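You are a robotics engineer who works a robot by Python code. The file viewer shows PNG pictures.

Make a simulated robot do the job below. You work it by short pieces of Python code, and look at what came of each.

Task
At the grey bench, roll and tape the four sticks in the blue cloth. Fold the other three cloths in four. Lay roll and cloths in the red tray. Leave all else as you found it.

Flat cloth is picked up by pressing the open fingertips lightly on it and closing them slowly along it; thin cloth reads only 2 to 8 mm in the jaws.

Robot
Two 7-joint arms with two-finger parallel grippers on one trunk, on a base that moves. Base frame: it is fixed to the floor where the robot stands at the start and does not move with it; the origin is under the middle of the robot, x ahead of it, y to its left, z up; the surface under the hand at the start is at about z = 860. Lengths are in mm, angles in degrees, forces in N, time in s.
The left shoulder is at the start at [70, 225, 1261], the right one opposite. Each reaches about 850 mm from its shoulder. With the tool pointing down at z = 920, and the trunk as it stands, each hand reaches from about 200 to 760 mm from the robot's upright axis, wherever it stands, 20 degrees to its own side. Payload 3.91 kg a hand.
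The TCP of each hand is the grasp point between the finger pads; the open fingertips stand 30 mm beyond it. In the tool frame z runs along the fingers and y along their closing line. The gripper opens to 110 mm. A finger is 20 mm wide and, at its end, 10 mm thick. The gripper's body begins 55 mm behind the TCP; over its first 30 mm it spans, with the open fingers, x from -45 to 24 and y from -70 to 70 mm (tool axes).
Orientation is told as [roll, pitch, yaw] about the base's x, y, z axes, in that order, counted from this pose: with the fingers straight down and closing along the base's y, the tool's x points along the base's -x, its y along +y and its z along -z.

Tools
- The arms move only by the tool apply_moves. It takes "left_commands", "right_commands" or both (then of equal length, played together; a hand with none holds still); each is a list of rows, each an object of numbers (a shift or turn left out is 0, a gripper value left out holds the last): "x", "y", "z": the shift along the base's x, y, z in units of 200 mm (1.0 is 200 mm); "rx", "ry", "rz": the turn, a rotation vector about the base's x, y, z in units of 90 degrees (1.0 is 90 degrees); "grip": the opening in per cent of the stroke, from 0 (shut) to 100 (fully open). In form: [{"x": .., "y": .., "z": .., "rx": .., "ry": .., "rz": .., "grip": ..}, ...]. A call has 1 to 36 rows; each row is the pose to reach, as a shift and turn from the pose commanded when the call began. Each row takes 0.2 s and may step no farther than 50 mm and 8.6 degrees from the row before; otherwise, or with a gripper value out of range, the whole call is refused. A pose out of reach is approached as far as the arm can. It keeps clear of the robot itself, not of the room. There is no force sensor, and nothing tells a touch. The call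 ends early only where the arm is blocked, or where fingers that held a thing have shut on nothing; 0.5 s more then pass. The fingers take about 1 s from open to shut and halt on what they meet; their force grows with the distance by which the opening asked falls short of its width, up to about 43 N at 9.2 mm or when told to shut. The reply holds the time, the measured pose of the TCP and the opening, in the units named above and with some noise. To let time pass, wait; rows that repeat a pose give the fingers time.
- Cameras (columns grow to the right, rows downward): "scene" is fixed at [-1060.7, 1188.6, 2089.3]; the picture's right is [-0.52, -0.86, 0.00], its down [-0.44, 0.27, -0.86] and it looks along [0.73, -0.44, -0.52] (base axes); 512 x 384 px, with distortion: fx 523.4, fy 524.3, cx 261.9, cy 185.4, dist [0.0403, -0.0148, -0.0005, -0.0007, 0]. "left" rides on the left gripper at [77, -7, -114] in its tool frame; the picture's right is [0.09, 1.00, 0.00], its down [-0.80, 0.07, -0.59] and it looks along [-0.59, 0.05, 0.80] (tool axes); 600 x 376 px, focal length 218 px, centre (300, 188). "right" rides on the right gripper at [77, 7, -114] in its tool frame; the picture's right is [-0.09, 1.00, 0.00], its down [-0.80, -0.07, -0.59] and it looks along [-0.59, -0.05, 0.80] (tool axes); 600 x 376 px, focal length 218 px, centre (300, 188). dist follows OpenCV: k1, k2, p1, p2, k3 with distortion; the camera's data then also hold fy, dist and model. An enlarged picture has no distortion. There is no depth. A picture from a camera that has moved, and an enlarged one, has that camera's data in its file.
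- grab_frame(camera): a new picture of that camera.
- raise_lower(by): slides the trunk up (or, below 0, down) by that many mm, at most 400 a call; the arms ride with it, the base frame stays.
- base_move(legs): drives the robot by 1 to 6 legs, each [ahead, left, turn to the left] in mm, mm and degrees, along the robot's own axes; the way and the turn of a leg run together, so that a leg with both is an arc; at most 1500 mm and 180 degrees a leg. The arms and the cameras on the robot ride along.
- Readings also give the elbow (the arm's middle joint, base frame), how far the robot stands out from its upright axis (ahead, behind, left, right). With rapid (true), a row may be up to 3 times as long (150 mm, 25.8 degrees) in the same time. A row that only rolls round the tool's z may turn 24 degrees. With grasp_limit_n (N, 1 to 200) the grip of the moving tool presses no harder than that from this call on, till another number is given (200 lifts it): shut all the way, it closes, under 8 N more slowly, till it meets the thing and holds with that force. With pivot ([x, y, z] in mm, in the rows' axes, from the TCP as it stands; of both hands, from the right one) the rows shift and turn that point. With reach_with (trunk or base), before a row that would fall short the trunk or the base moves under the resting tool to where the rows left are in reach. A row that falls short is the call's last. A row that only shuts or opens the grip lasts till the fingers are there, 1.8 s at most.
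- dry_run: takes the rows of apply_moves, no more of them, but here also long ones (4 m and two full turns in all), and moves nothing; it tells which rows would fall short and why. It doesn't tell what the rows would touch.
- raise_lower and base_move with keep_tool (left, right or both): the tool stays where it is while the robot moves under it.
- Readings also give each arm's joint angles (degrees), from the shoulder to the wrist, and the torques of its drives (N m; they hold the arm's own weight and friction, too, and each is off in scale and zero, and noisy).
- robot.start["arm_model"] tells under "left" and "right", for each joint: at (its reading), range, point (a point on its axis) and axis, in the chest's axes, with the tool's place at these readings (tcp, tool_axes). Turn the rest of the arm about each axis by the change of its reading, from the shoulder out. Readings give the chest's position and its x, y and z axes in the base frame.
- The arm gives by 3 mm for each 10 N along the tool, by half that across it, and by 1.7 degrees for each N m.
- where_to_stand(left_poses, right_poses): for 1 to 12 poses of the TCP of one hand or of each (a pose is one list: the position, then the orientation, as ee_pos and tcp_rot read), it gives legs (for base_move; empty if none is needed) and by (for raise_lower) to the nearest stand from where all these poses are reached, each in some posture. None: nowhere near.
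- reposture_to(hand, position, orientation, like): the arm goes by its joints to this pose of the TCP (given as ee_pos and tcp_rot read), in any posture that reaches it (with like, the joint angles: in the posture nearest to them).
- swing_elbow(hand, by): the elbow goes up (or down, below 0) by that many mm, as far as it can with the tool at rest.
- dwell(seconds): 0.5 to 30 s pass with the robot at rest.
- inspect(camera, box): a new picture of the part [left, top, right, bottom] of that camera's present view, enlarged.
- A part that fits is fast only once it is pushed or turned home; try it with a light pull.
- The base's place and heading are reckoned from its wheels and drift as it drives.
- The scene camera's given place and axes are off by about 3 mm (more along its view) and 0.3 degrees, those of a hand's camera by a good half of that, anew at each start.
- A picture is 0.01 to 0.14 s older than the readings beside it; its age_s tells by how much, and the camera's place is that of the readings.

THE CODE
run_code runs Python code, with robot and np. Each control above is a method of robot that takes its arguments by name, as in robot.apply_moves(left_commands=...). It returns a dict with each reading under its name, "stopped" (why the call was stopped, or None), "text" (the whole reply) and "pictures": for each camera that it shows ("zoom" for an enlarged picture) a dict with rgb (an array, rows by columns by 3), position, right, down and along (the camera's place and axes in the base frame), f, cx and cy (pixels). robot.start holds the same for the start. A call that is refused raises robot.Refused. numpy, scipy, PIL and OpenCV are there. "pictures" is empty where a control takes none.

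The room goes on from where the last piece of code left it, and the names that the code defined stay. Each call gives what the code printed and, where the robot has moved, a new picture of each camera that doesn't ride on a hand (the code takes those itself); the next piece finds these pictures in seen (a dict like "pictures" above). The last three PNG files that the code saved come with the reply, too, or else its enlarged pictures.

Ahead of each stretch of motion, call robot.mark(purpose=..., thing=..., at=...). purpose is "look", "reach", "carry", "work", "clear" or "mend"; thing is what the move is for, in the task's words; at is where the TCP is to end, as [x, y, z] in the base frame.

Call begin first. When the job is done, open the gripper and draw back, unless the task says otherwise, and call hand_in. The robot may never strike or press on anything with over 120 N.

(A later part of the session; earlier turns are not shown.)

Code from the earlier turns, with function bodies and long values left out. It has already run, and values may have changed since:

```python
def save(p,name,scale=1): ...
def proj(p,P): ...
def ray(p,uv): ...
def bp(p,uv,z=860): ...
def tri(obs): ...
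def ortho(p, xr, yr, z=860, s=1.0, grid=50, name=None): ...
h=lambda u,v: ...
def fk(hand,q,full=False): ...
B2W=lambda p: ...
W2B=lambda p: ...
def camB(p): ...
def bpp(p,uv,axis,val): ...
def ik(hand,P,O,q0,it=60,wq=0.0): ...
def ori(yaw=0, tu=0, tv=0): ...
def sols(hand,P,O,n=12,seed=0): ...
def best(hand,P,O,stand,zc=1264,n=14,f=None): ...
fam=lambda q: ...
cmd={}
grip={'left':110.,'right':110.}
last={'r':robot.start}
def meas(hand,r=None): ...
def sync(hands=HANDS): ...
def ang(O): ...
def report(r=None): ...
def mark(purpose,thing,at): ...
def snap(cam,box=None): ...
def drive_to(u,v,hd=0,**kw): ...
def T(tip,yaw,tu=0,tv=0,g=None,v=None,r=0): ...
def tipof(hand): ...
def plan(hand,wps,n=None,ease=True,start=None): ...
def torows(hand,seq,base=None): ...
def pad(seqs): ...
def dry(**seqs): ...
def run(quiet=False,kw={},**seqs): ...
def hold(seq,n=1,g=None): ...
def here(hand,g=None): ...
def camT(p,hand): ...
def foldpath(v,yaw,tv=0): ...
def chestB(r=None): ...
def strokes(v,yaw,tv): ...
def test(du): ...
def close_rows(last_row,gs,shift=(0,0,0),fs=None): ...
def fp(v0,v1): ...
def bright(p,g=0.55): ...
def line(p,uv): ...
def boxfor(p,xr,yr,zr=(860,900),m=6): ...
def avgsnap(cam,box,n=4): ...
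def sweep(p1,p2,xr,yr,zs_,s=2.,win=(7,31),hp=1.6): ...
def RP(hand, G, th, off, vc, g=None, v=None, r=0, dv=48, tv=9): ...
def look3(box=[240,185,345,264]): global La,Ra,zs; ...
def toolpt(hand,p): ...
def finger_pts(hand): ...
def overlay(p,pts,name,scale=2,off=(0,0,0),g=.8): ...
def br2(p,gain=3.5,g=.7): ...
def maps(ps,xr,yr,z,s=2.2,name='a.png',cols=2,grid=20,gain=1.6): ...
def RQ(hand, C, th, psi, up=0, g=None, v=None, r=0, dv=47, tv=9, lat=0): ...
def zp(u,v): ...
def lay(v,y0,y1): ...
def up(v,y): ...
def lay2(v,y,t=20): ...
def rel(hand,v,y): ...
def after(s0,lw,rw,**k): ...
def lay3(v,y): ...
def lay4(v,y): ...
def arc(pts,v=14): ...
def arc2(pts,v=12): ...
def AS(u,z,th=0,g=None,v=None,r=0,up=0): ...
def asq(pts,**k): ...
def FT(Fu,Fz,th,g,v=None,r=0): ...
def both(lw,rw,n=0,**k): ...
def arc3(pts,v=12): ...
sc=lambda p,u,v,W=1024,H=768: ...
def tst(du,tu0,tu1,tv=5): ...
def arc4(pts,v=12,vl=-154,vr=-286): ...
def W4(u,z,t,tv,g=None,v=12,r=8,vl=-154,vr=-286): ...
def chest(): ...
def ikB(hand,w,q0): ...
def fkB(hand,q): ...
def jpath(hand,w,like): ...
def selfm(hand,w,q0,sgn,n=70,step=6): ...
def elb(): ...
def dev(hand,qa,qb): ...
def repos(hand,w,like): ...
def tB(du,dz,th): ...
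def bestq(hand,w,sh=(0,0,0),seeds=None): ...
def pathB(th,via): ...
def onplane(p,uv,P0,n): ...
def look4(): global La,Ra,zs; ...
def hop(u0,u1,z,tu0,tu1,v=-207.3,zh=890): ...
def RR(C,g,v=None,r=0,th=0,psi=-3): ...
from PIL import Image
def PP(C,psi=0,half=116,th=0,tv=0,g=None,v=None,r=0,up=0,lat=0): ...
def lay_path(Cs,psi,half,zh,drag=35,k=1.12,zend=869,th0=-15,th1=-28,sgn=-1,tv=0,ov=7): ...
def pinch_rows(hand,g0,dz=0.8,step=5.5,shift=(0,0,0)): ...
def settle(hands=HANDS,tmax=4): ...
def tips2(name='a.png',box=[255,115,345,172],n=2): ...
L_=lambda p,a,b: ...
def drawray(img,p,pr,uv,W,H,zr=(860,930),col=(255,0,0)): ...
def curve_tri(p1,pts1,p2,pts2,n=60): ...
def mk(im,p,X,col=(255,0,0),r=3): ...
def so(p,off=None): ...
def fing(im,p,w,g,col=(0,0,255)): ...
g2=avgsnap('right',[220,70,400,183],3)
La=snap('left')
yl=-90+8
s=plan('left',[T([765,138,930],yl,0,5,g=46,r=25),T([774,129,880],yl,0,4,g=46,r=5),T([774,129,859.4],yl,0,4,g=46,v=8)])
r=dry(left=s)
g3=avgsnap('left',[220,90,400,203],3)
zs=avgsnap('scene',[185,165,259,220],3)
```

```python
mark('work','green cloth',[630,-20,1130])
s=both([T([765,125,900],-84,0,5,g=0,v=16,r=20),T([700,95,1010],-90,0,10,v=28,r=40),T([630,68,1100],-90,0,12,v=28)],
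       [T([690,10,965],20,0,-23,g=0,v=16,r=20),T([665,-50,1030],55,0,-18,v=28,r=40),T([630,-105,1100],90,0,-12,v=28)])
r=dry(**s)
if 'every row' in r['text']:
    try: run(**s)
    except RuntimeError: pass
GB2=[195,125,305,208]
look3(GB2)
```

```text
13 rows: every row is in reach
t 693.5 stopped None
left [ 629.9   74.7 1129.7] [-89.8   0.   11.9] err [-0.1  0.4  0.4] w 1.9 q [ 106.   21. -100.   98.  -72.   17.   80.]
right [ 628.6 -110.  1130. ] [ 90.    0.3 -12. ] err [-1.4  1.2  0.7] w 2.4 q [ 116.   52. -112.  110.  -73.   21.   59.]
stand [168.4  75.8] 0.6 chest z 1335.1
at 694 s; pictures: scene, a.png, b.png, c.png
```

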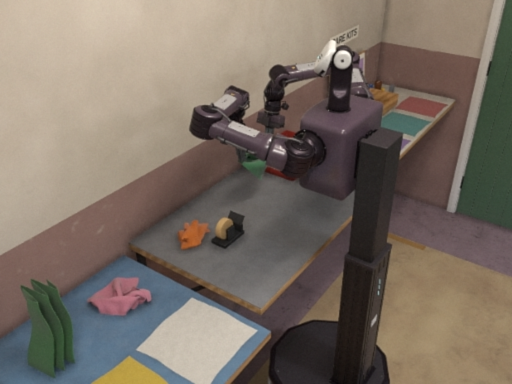

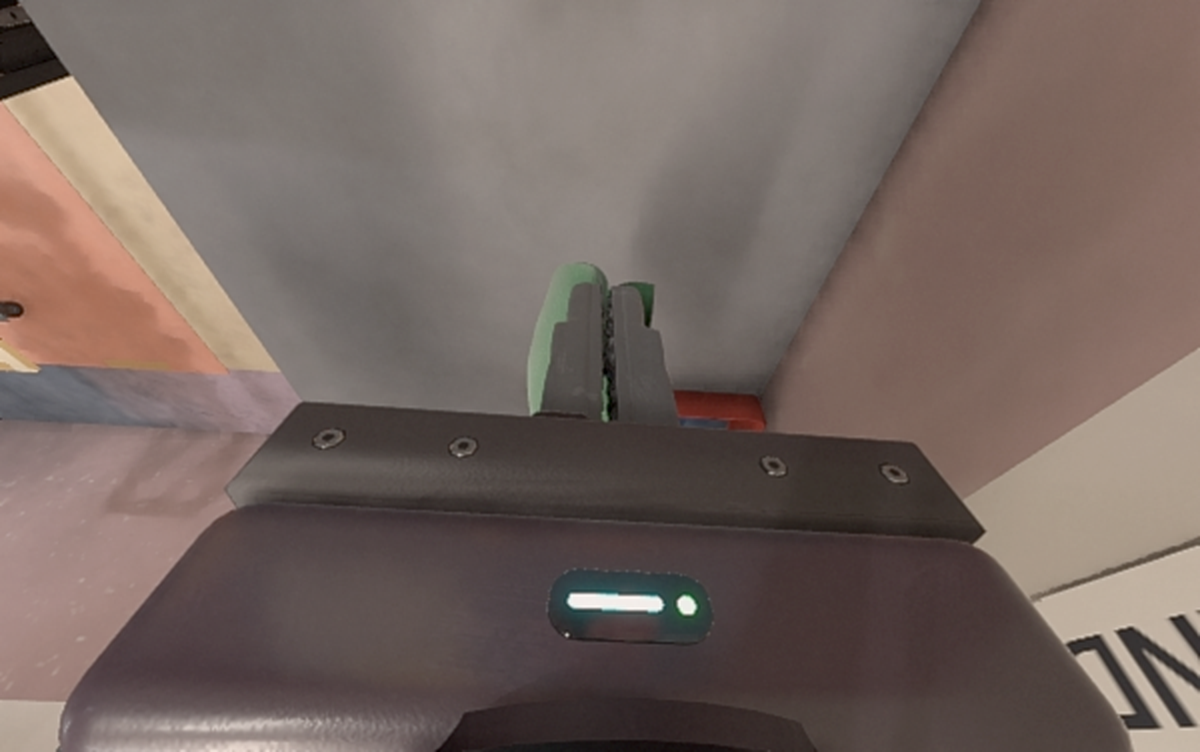

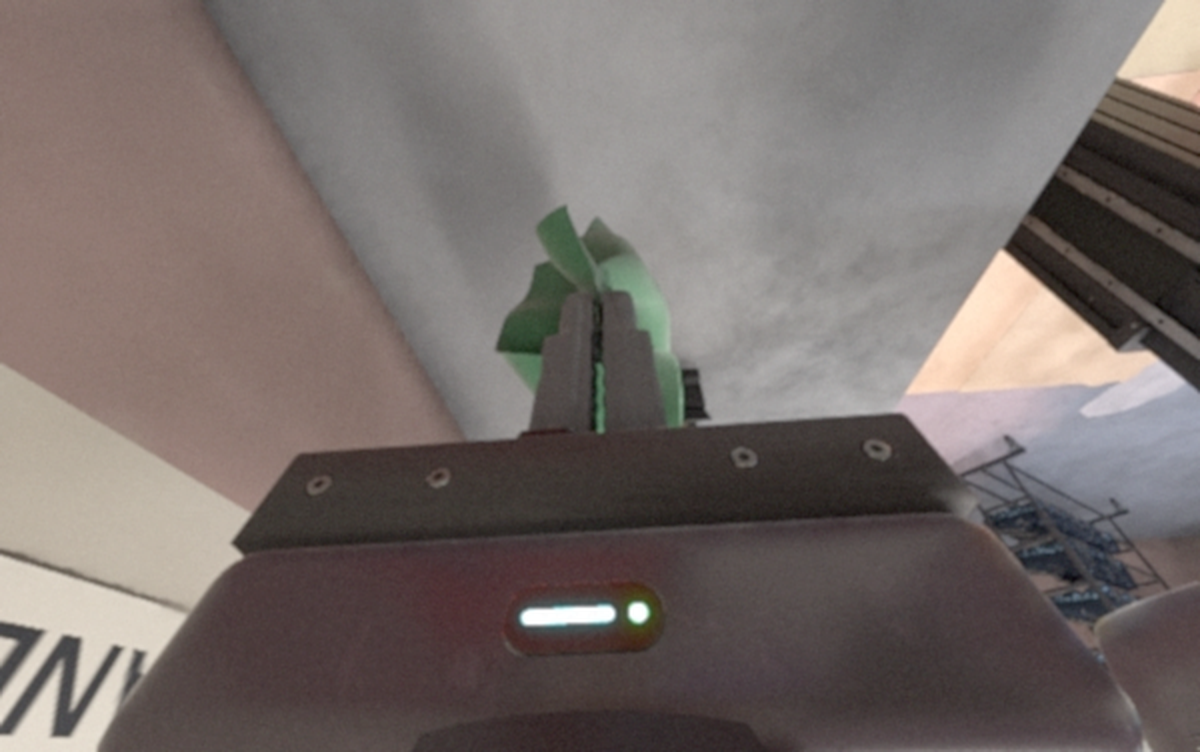

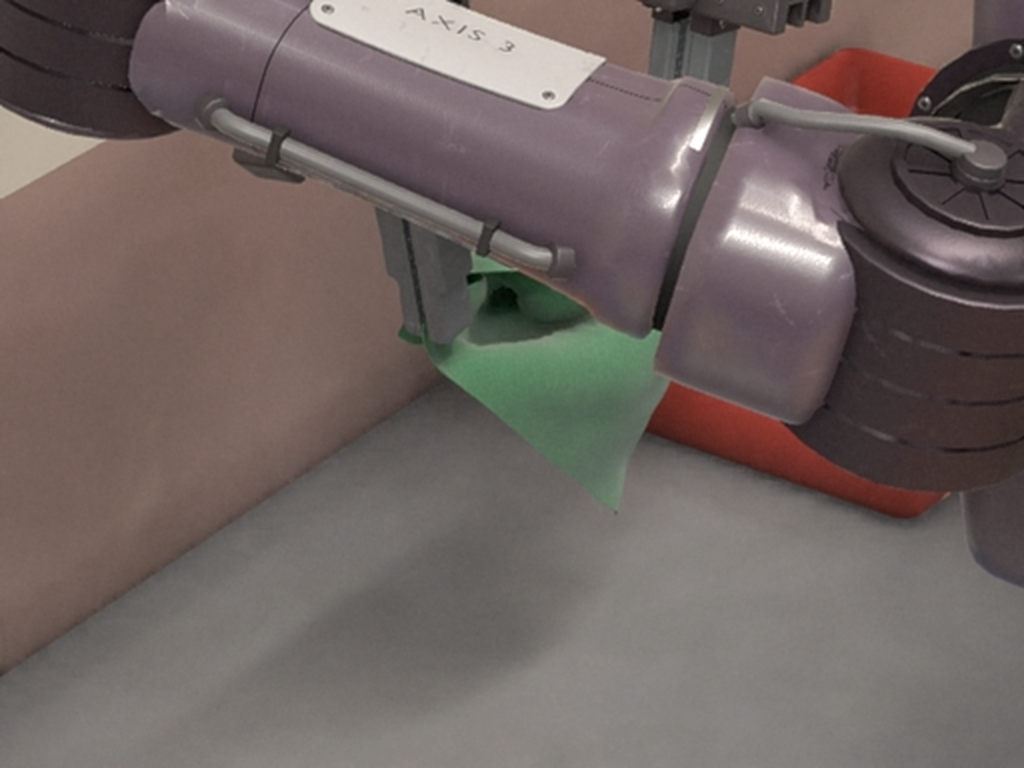

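```python
mark('mend','green cloth',[630,-145,1130])
s=plan('right',[T([630,-140,1100],90,0,-12,g=0,v=7)])
try: run(right=s,kw=dict(grasp_limit_n=3))
except RuntimeError: pass
look3(GB2)
```

```text
t 696.0 stopped None
left [ 629.8   74.5 1129.5] [-89.8   0.   11.9] err [-0.2  0.3  0.2] w 2.1 q [ 106.   21. -100.   98.  -72.   17.   80.]
right [ 628.7 -145.  1130.1] [ 90.1   0.1 -11.9] err [-1.3  1.2  0.8] w 2.7 q [ 119.   57. -115.  110.  -74.   21.   54.]
stand [168.4  75.8] 0.6 chest z 1335.4
at 696 s; pictures: scene, a.png, b.png, c.png
```

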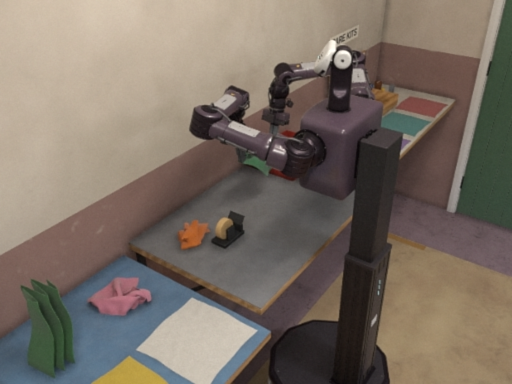

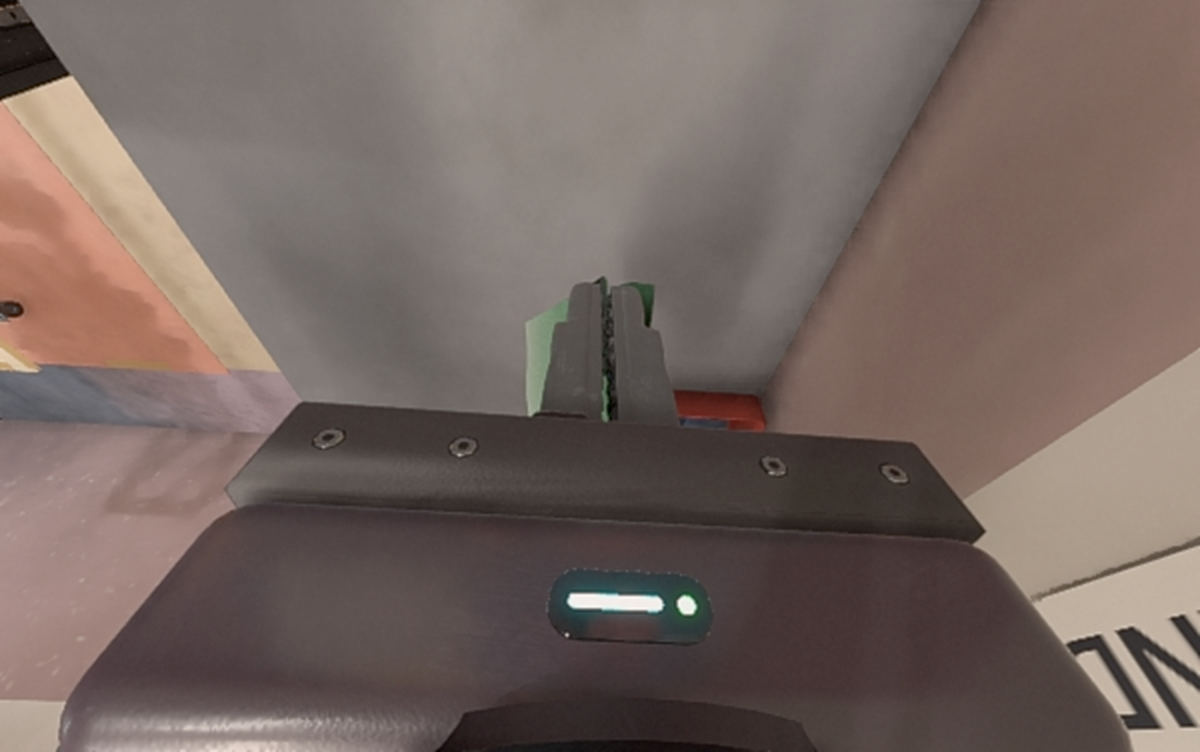

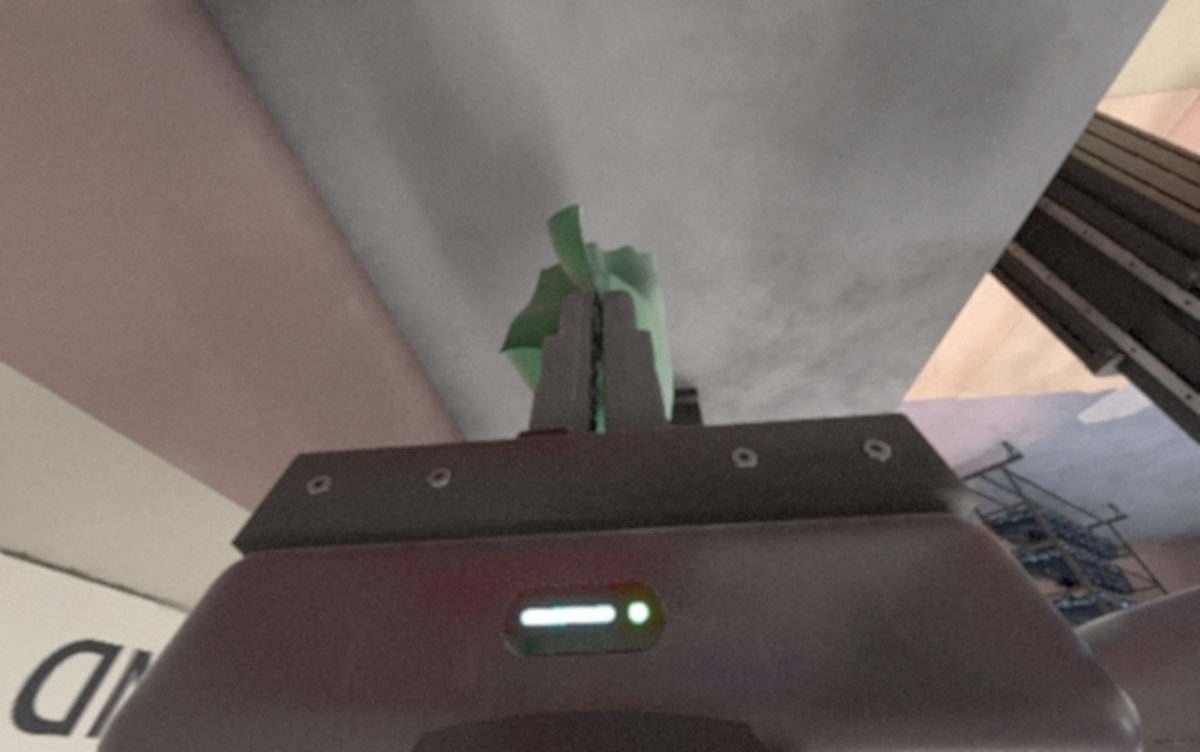

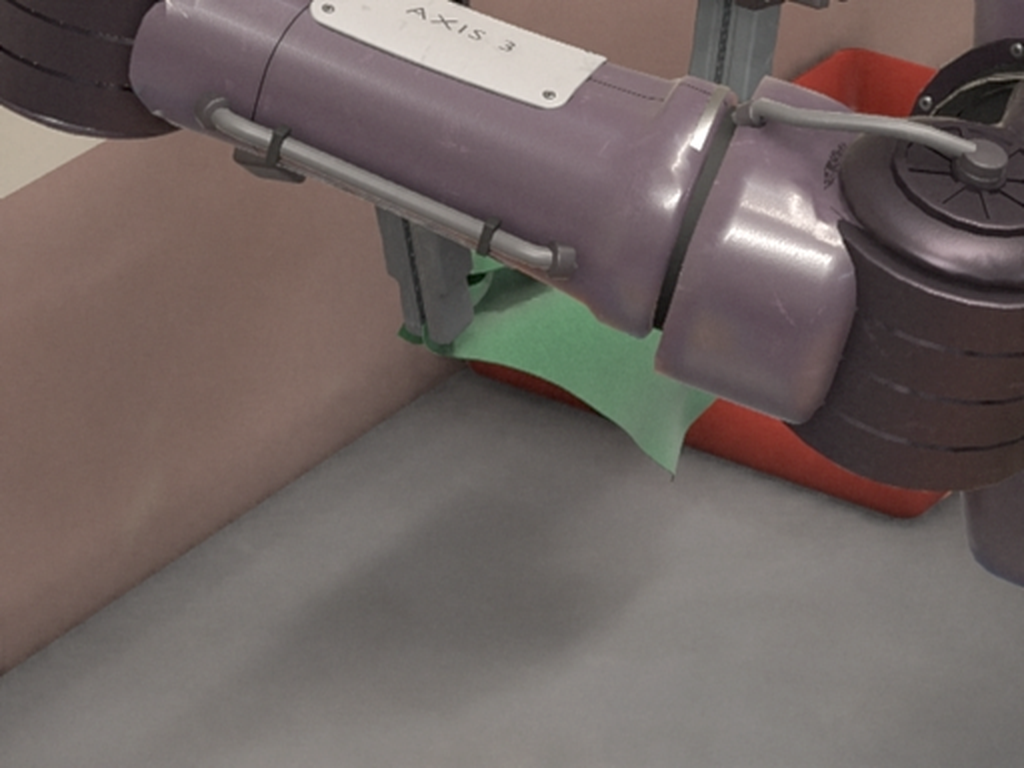

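```python
zs=avgsnap('scene',[234,146,278,179],8); Image.fromarray(br2(zs,1.6,.7)).resize((1024,768),Image.LANCZOS).save('c.png')
g2=avgsnap('right',[220,95,400,215],6); Image.fromarray(br2(g2,1.6,.7)).resize((1200,752),Image.LANCZOS).save('b.png')
g3=avgsnap('left',[230,120,390,220],6); Image.fromarray(br2(g3,1.8,.7)).resize((1200,752),Image.LANCZOS).save('a.png')
print(last['r']['text'][:1500])
```

```text
time: 696.0
left_ee_pos: [544.8, 324.7, 1129.5]
left_tcp_rot: [-0.1, -11.9, -65.7]
left_grip_width: 2.1
left_joint angles: [106.3, 20.7, -99.9, 98.3, -71.6, 16.7, 80.1]
left_joint torques: [13.62, 0.51, 11.58, -2.51, 0.24, 0.06, 0.01]
left_elbow: [305.0, 569.0, 1410.0]
right_ee_pos: [633.2, 123.8, 1130.1]
right_tcp_rot: [0.1, -11.9, 114.1]
right_grip_width: 2.7
right_joint angles: [118.6, 56.9, -115.3, 109.9, -74.2, 21.1, 53.8]
right_joint torques: [13.38, -2.44, 7.32, -3.33, 0.33, 0.09, -0.03]
right_elbow: [524.0, -187.0, 1411.0]
right joints allow a turn about the tool's z of: [120.0, -230.0]
trunk travel left (down, up): [-828.0, 112.0]
robot x, y, heading: [122.9, 137.8, 24.7]
stands out: [520.0, 260.0, 380.0, 540.0]
chest position: [125.1, 142.0, 1335.4]
chest axes: [[0.9096, 0.4155, -0.0042], [-0.4155, 0.9096, 0.0009], [0.0042, 0.0009, 1.0]]
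at 696 s; pictures: c.png, b.png, a.png
```

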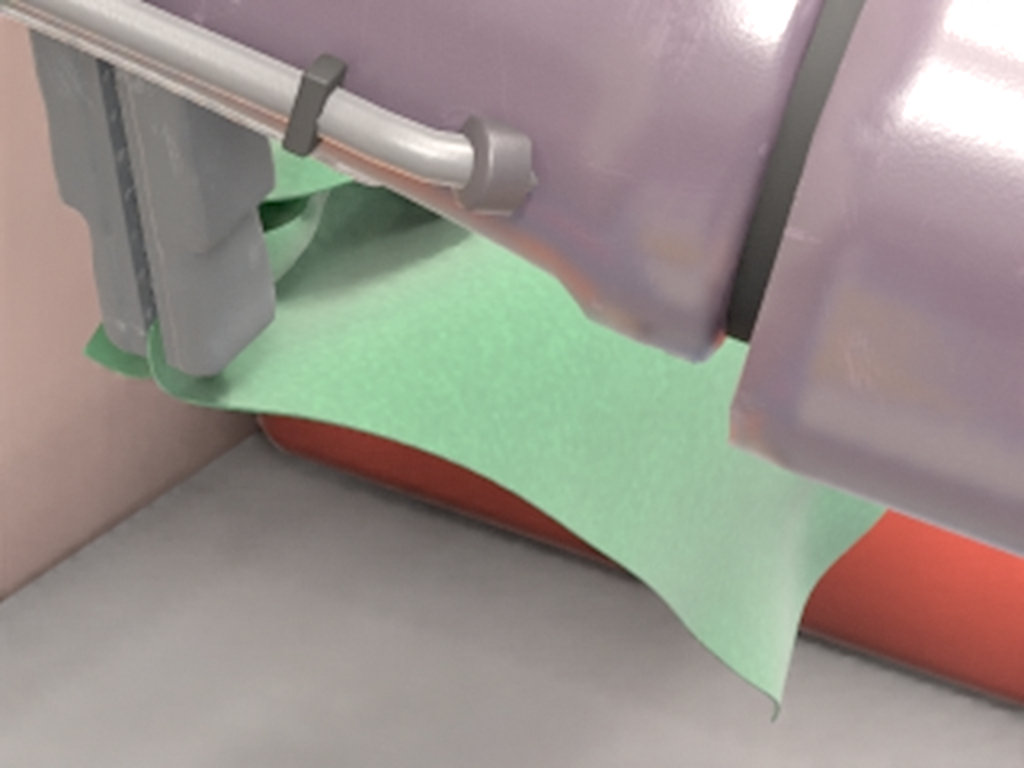

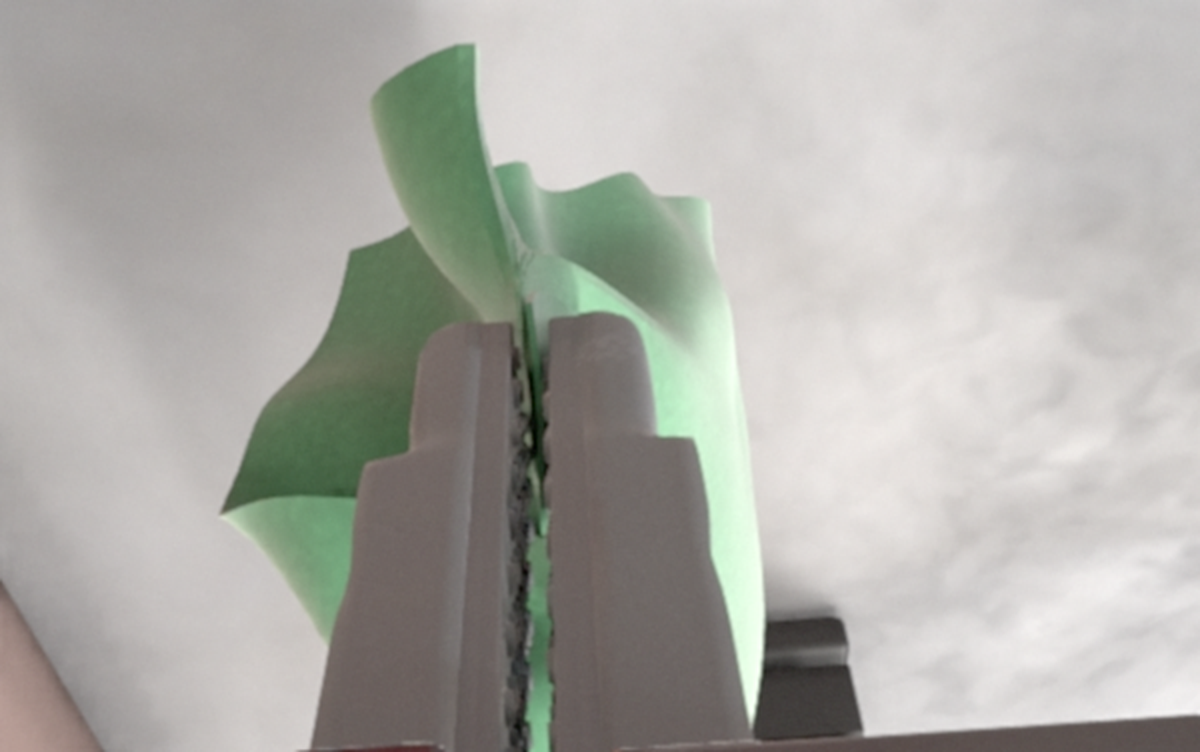

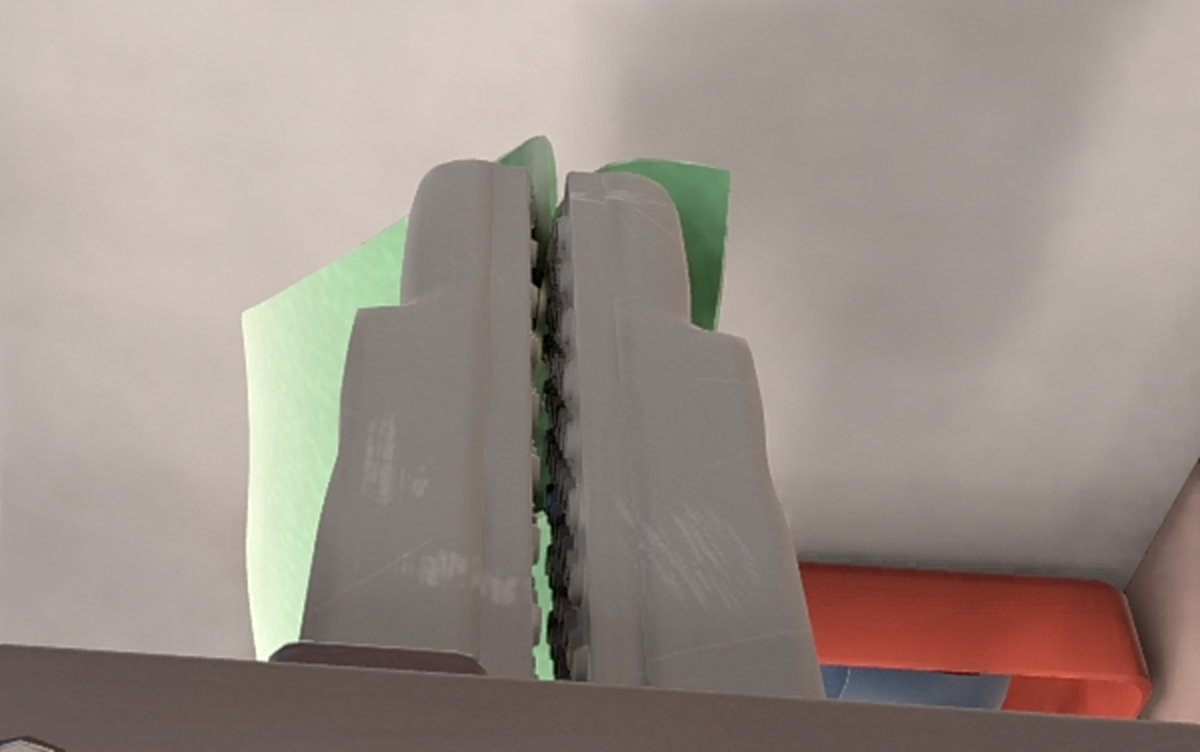

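```python
s=plan('right',[T([630,-162,1100],90,0,-12,g=0,v=6)])
try: run(right=s)
except RuntimeError: pass
def lk(sbox=[225,140,285,185]):
    global zs,g2,g3
    zs=avgsnap('scene',sbox,3); Image.fromarray(br2(zs,1.6,.7)).resize((1024,768),Image.LANCZOS).save('c.png')
    g2=avgsnap('right',[200,75,420,215],2); Image.fromarray(br2(g2,1.5,.7)).resize((1200,752),Image.LANCZOS).save('b.png')
    g3=avgsnap('left',[200,75,420,215],2); Image.fromarray(br2(g3,1.7,.7)).resize((1200,752),Image.LANCZOS).save('a.png')
lk()
```

```text
t 698.0 stopped None
left [ 629.8   74.1 1129.6] [-89.8   0.   12. ] err [-0.2 -0.2  0.3] w 2.1 q [ 106.   21. -100.   98.  -72.   17.   80.]
right [ 628.9 -166.7 1129.7] [ 90.    0.1 -11.9] err [-1.1  1.6  0.4] w 2.7 q [ 119.   60. -116.  109.  -76.   21.   50.]
stand [168.4  75.8] 0.6 chest z 1335.4
at 699 s; pictures: scene, c.png, b.png, a.png
```

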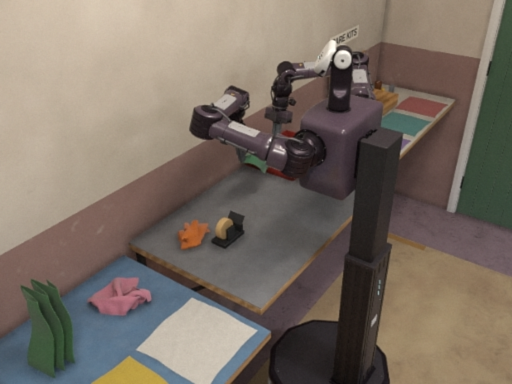

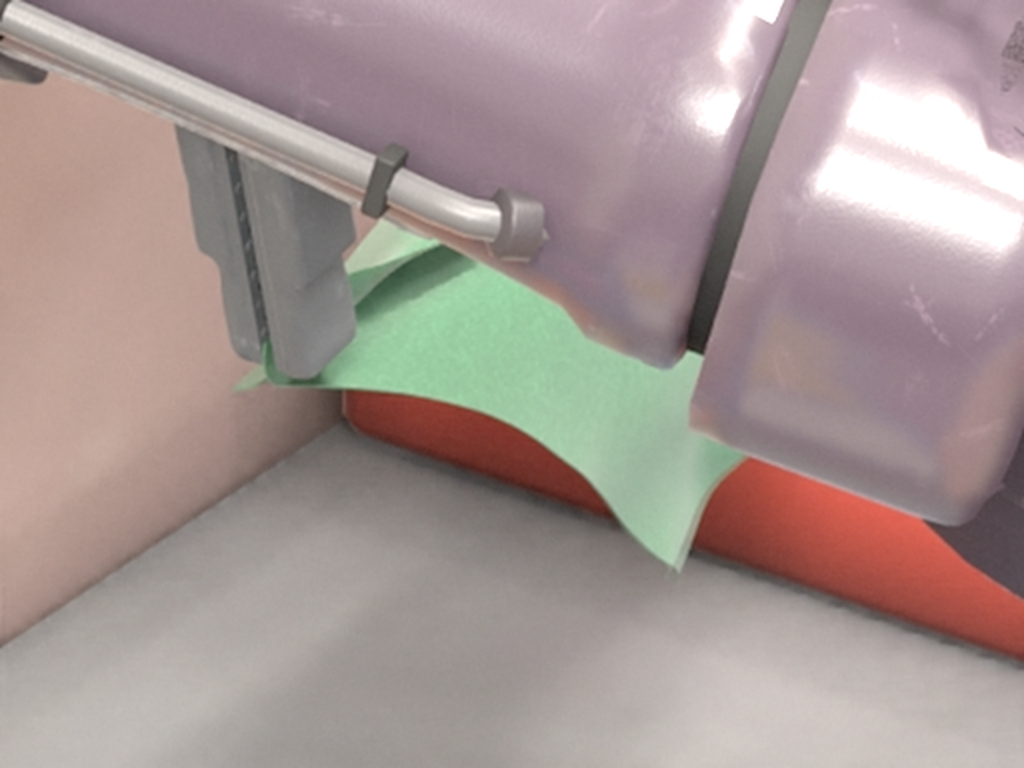

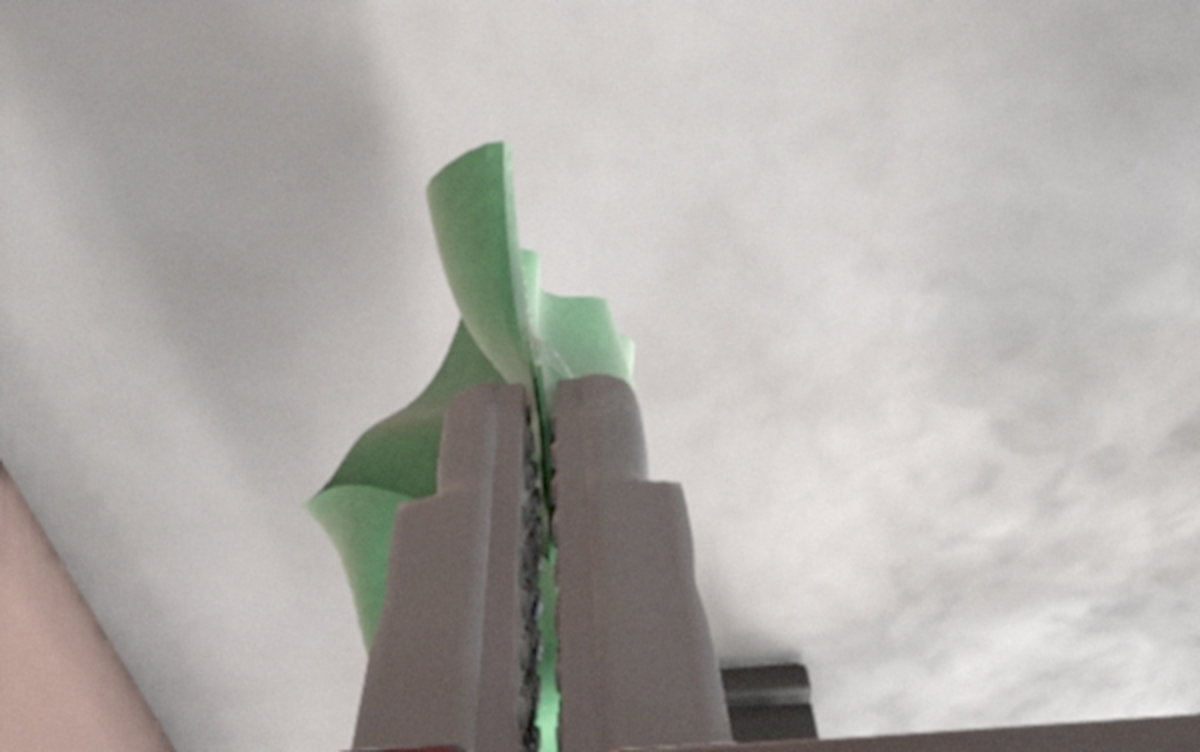

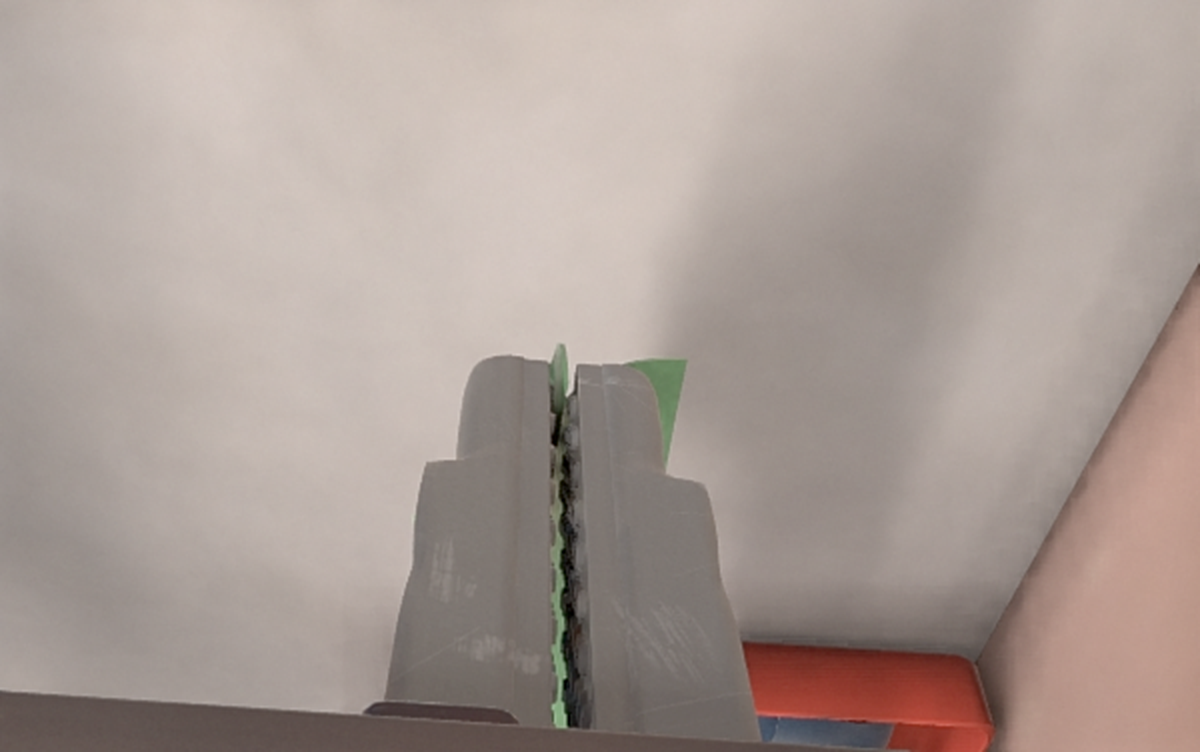

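```python
s=plan('right',[T([630,-174,1100],90,0,-12,g=0,v=4)])
try: run(right=s)
except RuntimeError: pass
lk([215,130,305,198])
```

```text
t 700.0 stopped None
left [ 629.7   73.2 1129.8] [-89.8  -0.   12.1] err [-0.3 -1.   0.5] w 2.1 q [ 106.   21. -100.   98.  -71.   17.   80.]
right [ 629.2 -178.9 1130.2] [ 90.1   0.1 -12.1] err [-0.8  1.4  0.9] w 2.7 q [ 120.   61. -116.  108.  -76.   21.   48.]
stand [168.4  75.8] 0.6 chest z 1335.4
at 700 s; pictures: scene, c.png, b.png, a.png
```

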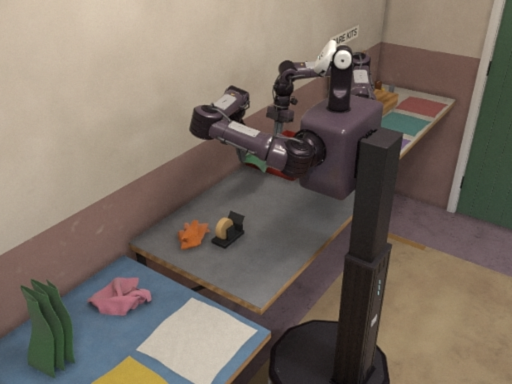

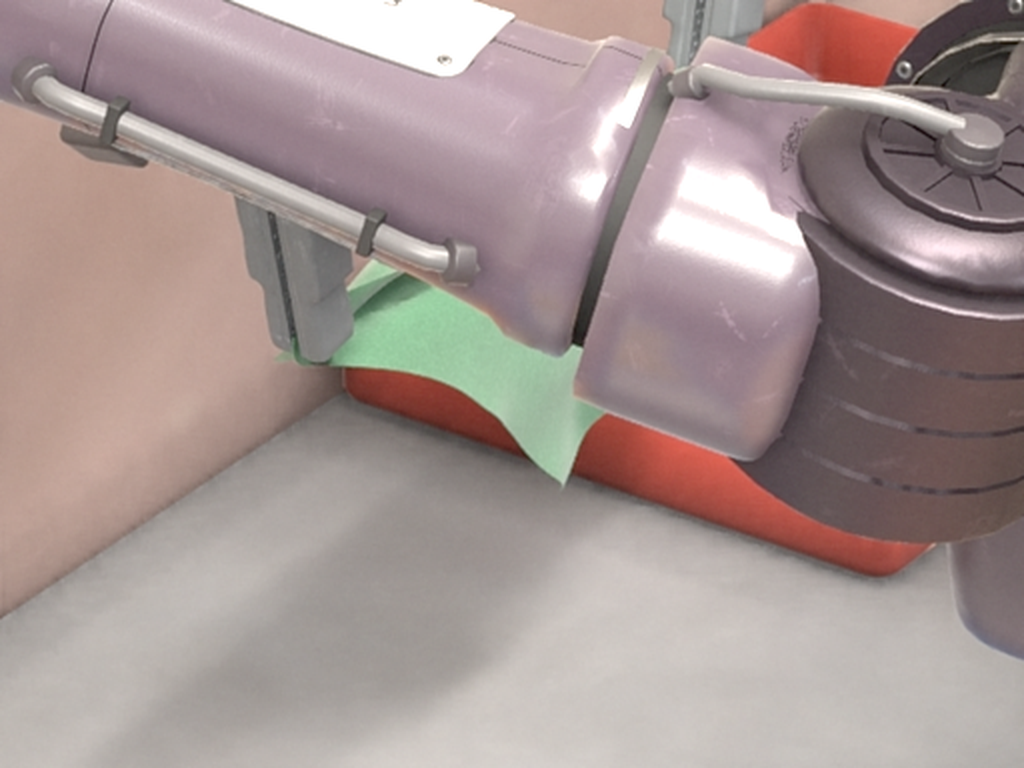

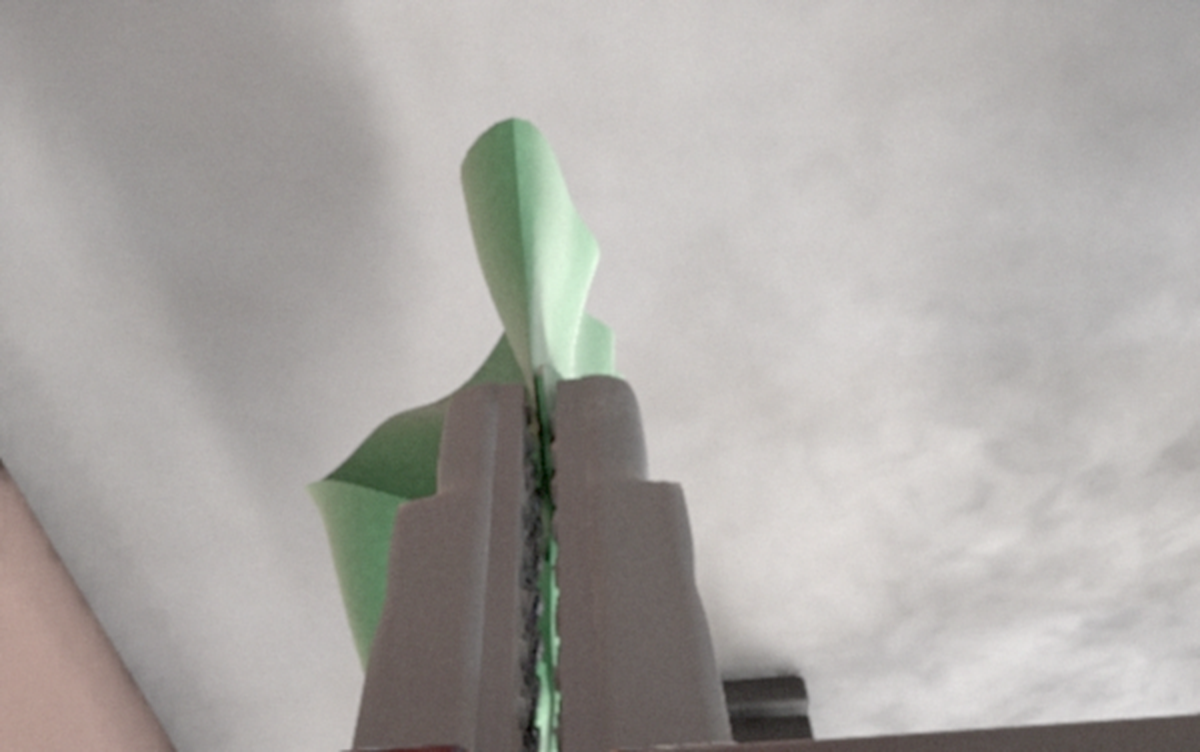

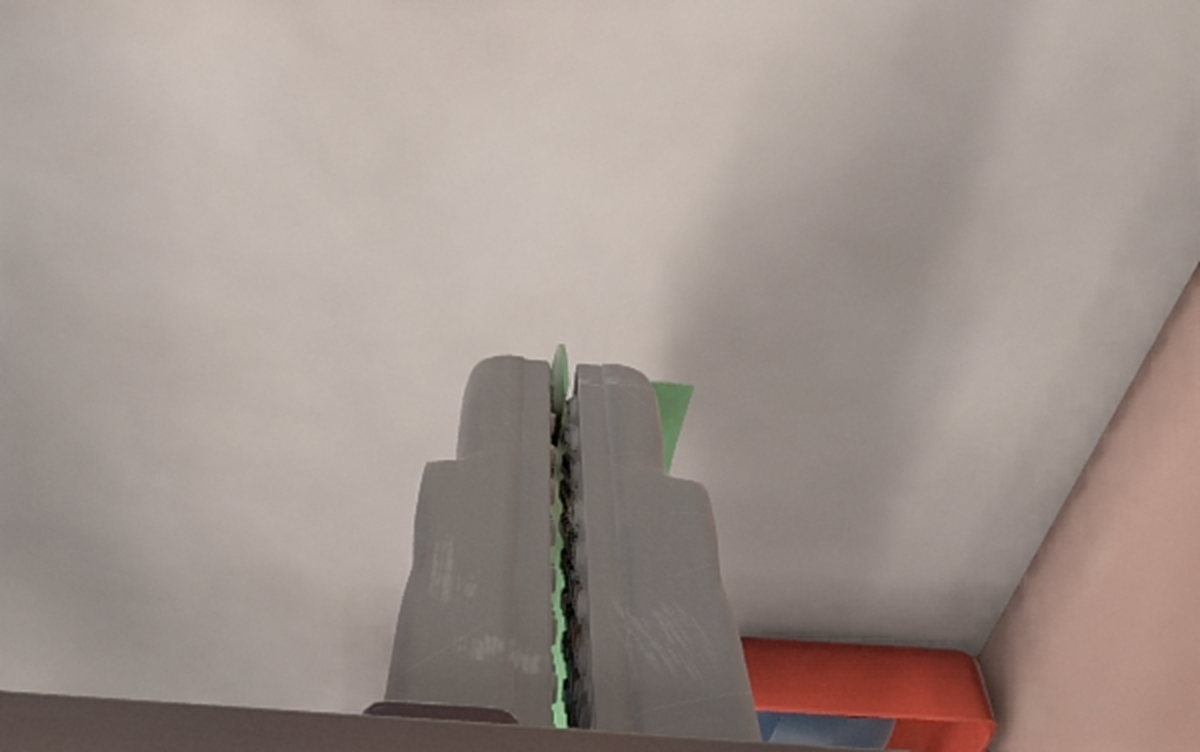

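```python
try: run(right=here('right',0),kw=dict(grasp_limit_n=1))
except RuntimeError: pass
lk([215,130,305,198])
```

```text
t 700.8 stopped None
left [ 629.7   73.3 1129.7] [-89.7  -0.1  12.1] err [-0.3 -0.9  0.4] w 2.1 q [ 106.   21. -100.   98.  -71.   17.   80.]
right [ 629.1 -179.1 1129.5] [ 90.   -0.1 -12.3] err [-0.9  1.1  0.2] w 2.7 q [ 119.   61. -116.  108.  -76.   21.   48.]
stand [168.4  75.8] 0.6 chest z 1335.4
at 701 s; pictures: scene, c.png, b.png, a.png
```

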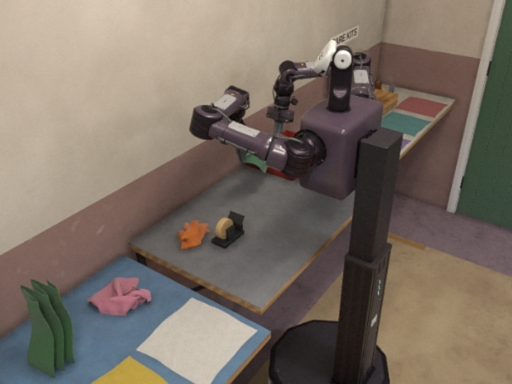

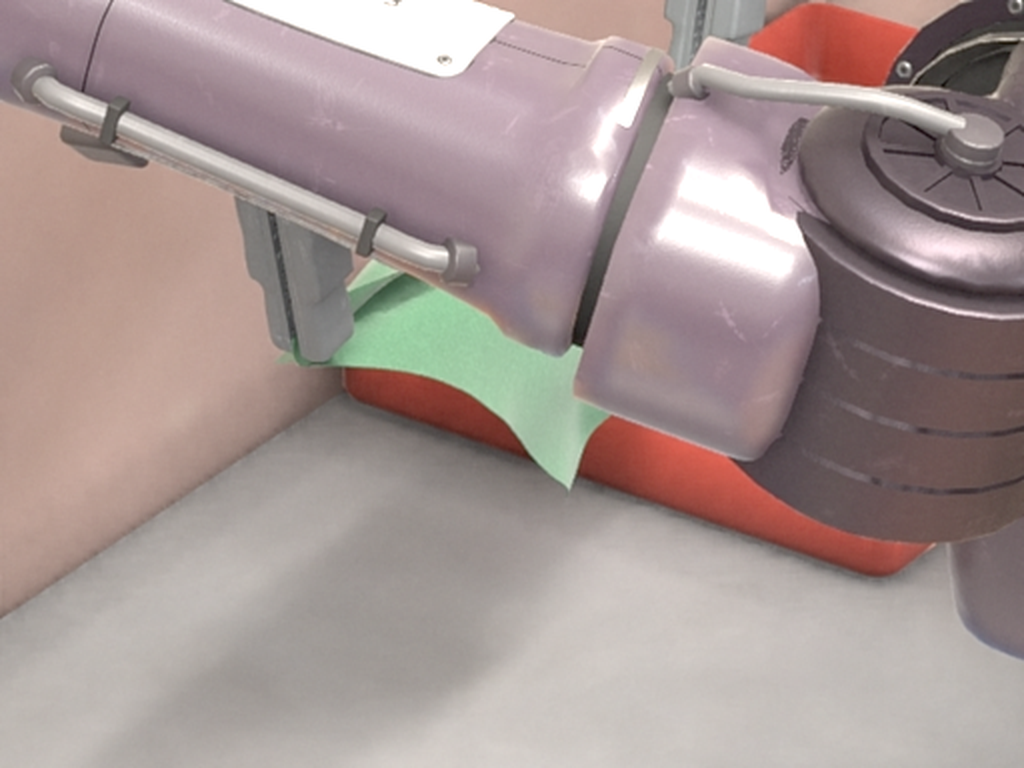

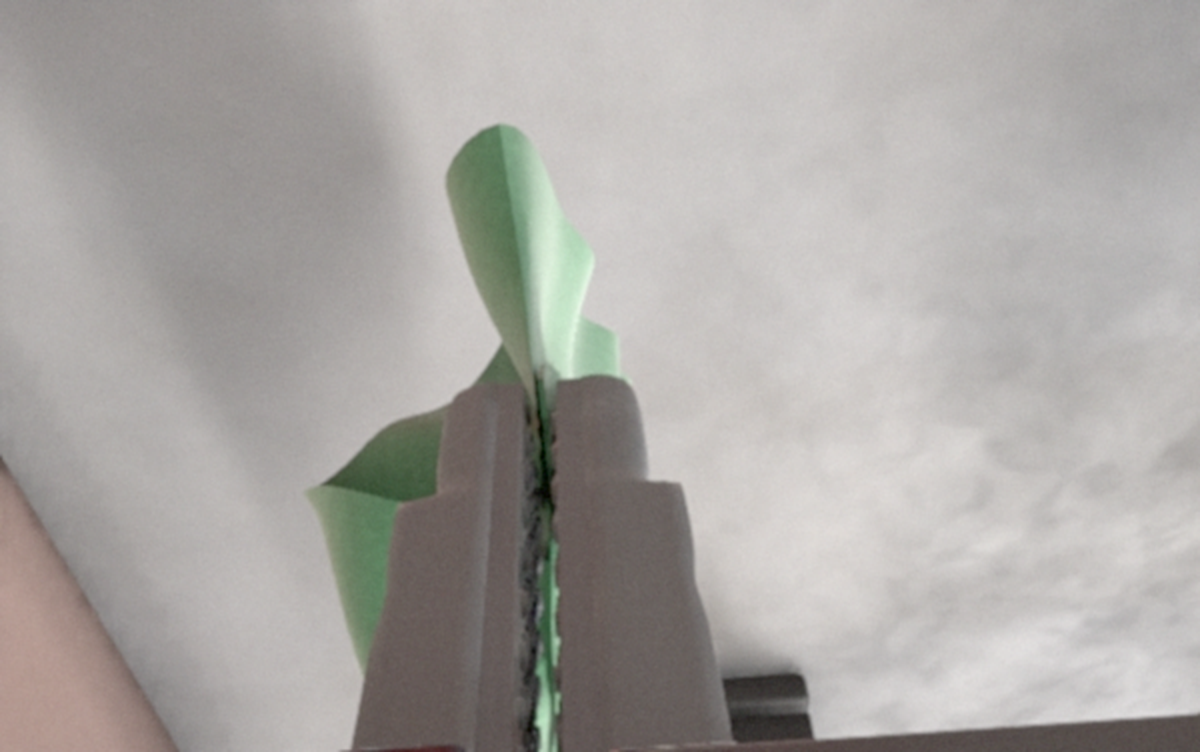

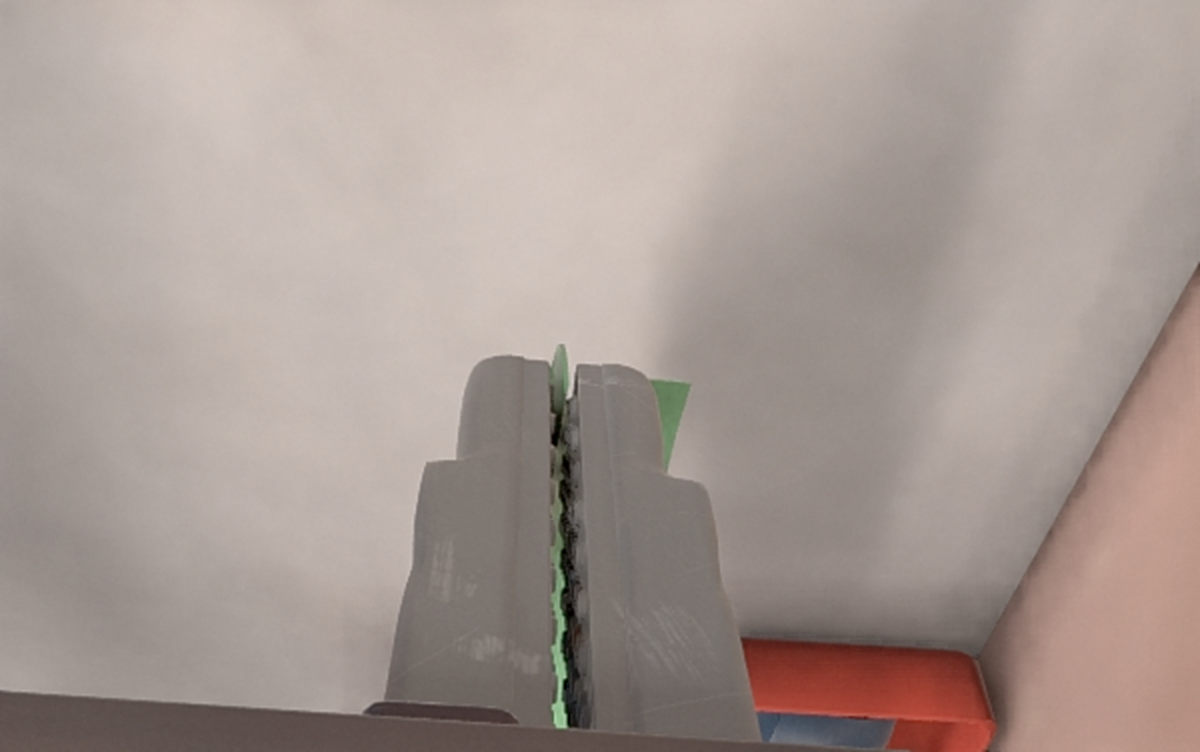

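```python
mark('mend','green cloth',[600,-175,1075])
s=both([T([615,62,1170],-90,0,18,g=0,v=26)],[T([618,-85,1045],90,0,-28,g=0,v=30)])
r=dry(**s)
if 'every row' in r['text']:
    try: run(**s,kw=dict(grasp_limit_n=22),quiet=True)
    except RuntimeError: pass
    grip['right']=3.
    try: run(right=here('right',40),quiet=True)
    except RuntimeError: pass
    s=both([T([600,50,1250],-90,0,30,g=0,v=22)],[T([605,-125,1060],90,0,-38,g=40,v=22,r=20),T([600,-150,1060],90,0,-48,g=40,v=22)])
    r=dry(**s)
    if 'every row' in r['text']:
        try: run(**s)
        except RuntimeError: pass
look3([200,110,320,200])
```

```text
5 rows: every row is in reach
5 rows: every row is in reach
t 706.9 stopped None
left [ 600.2   66.  1277. ] [-89.8   0.1  30. ] err [0.2 1.  1. ] w 2.1 q [114.  34. -86. 107. -68.  30.  86.]
right [ 599.2 -171.1 1080.2] [ 89.9  -0.1 -47.7] err [-0.8  1.2  0.1] w 40.4 q [ 104.   80. -117.  107.  -51.   40.   36.]
stand [168.3  75.7] 0.6 chest z 1336.1
at 709 s; pictures: scene, a.png, b.png, c.png
```

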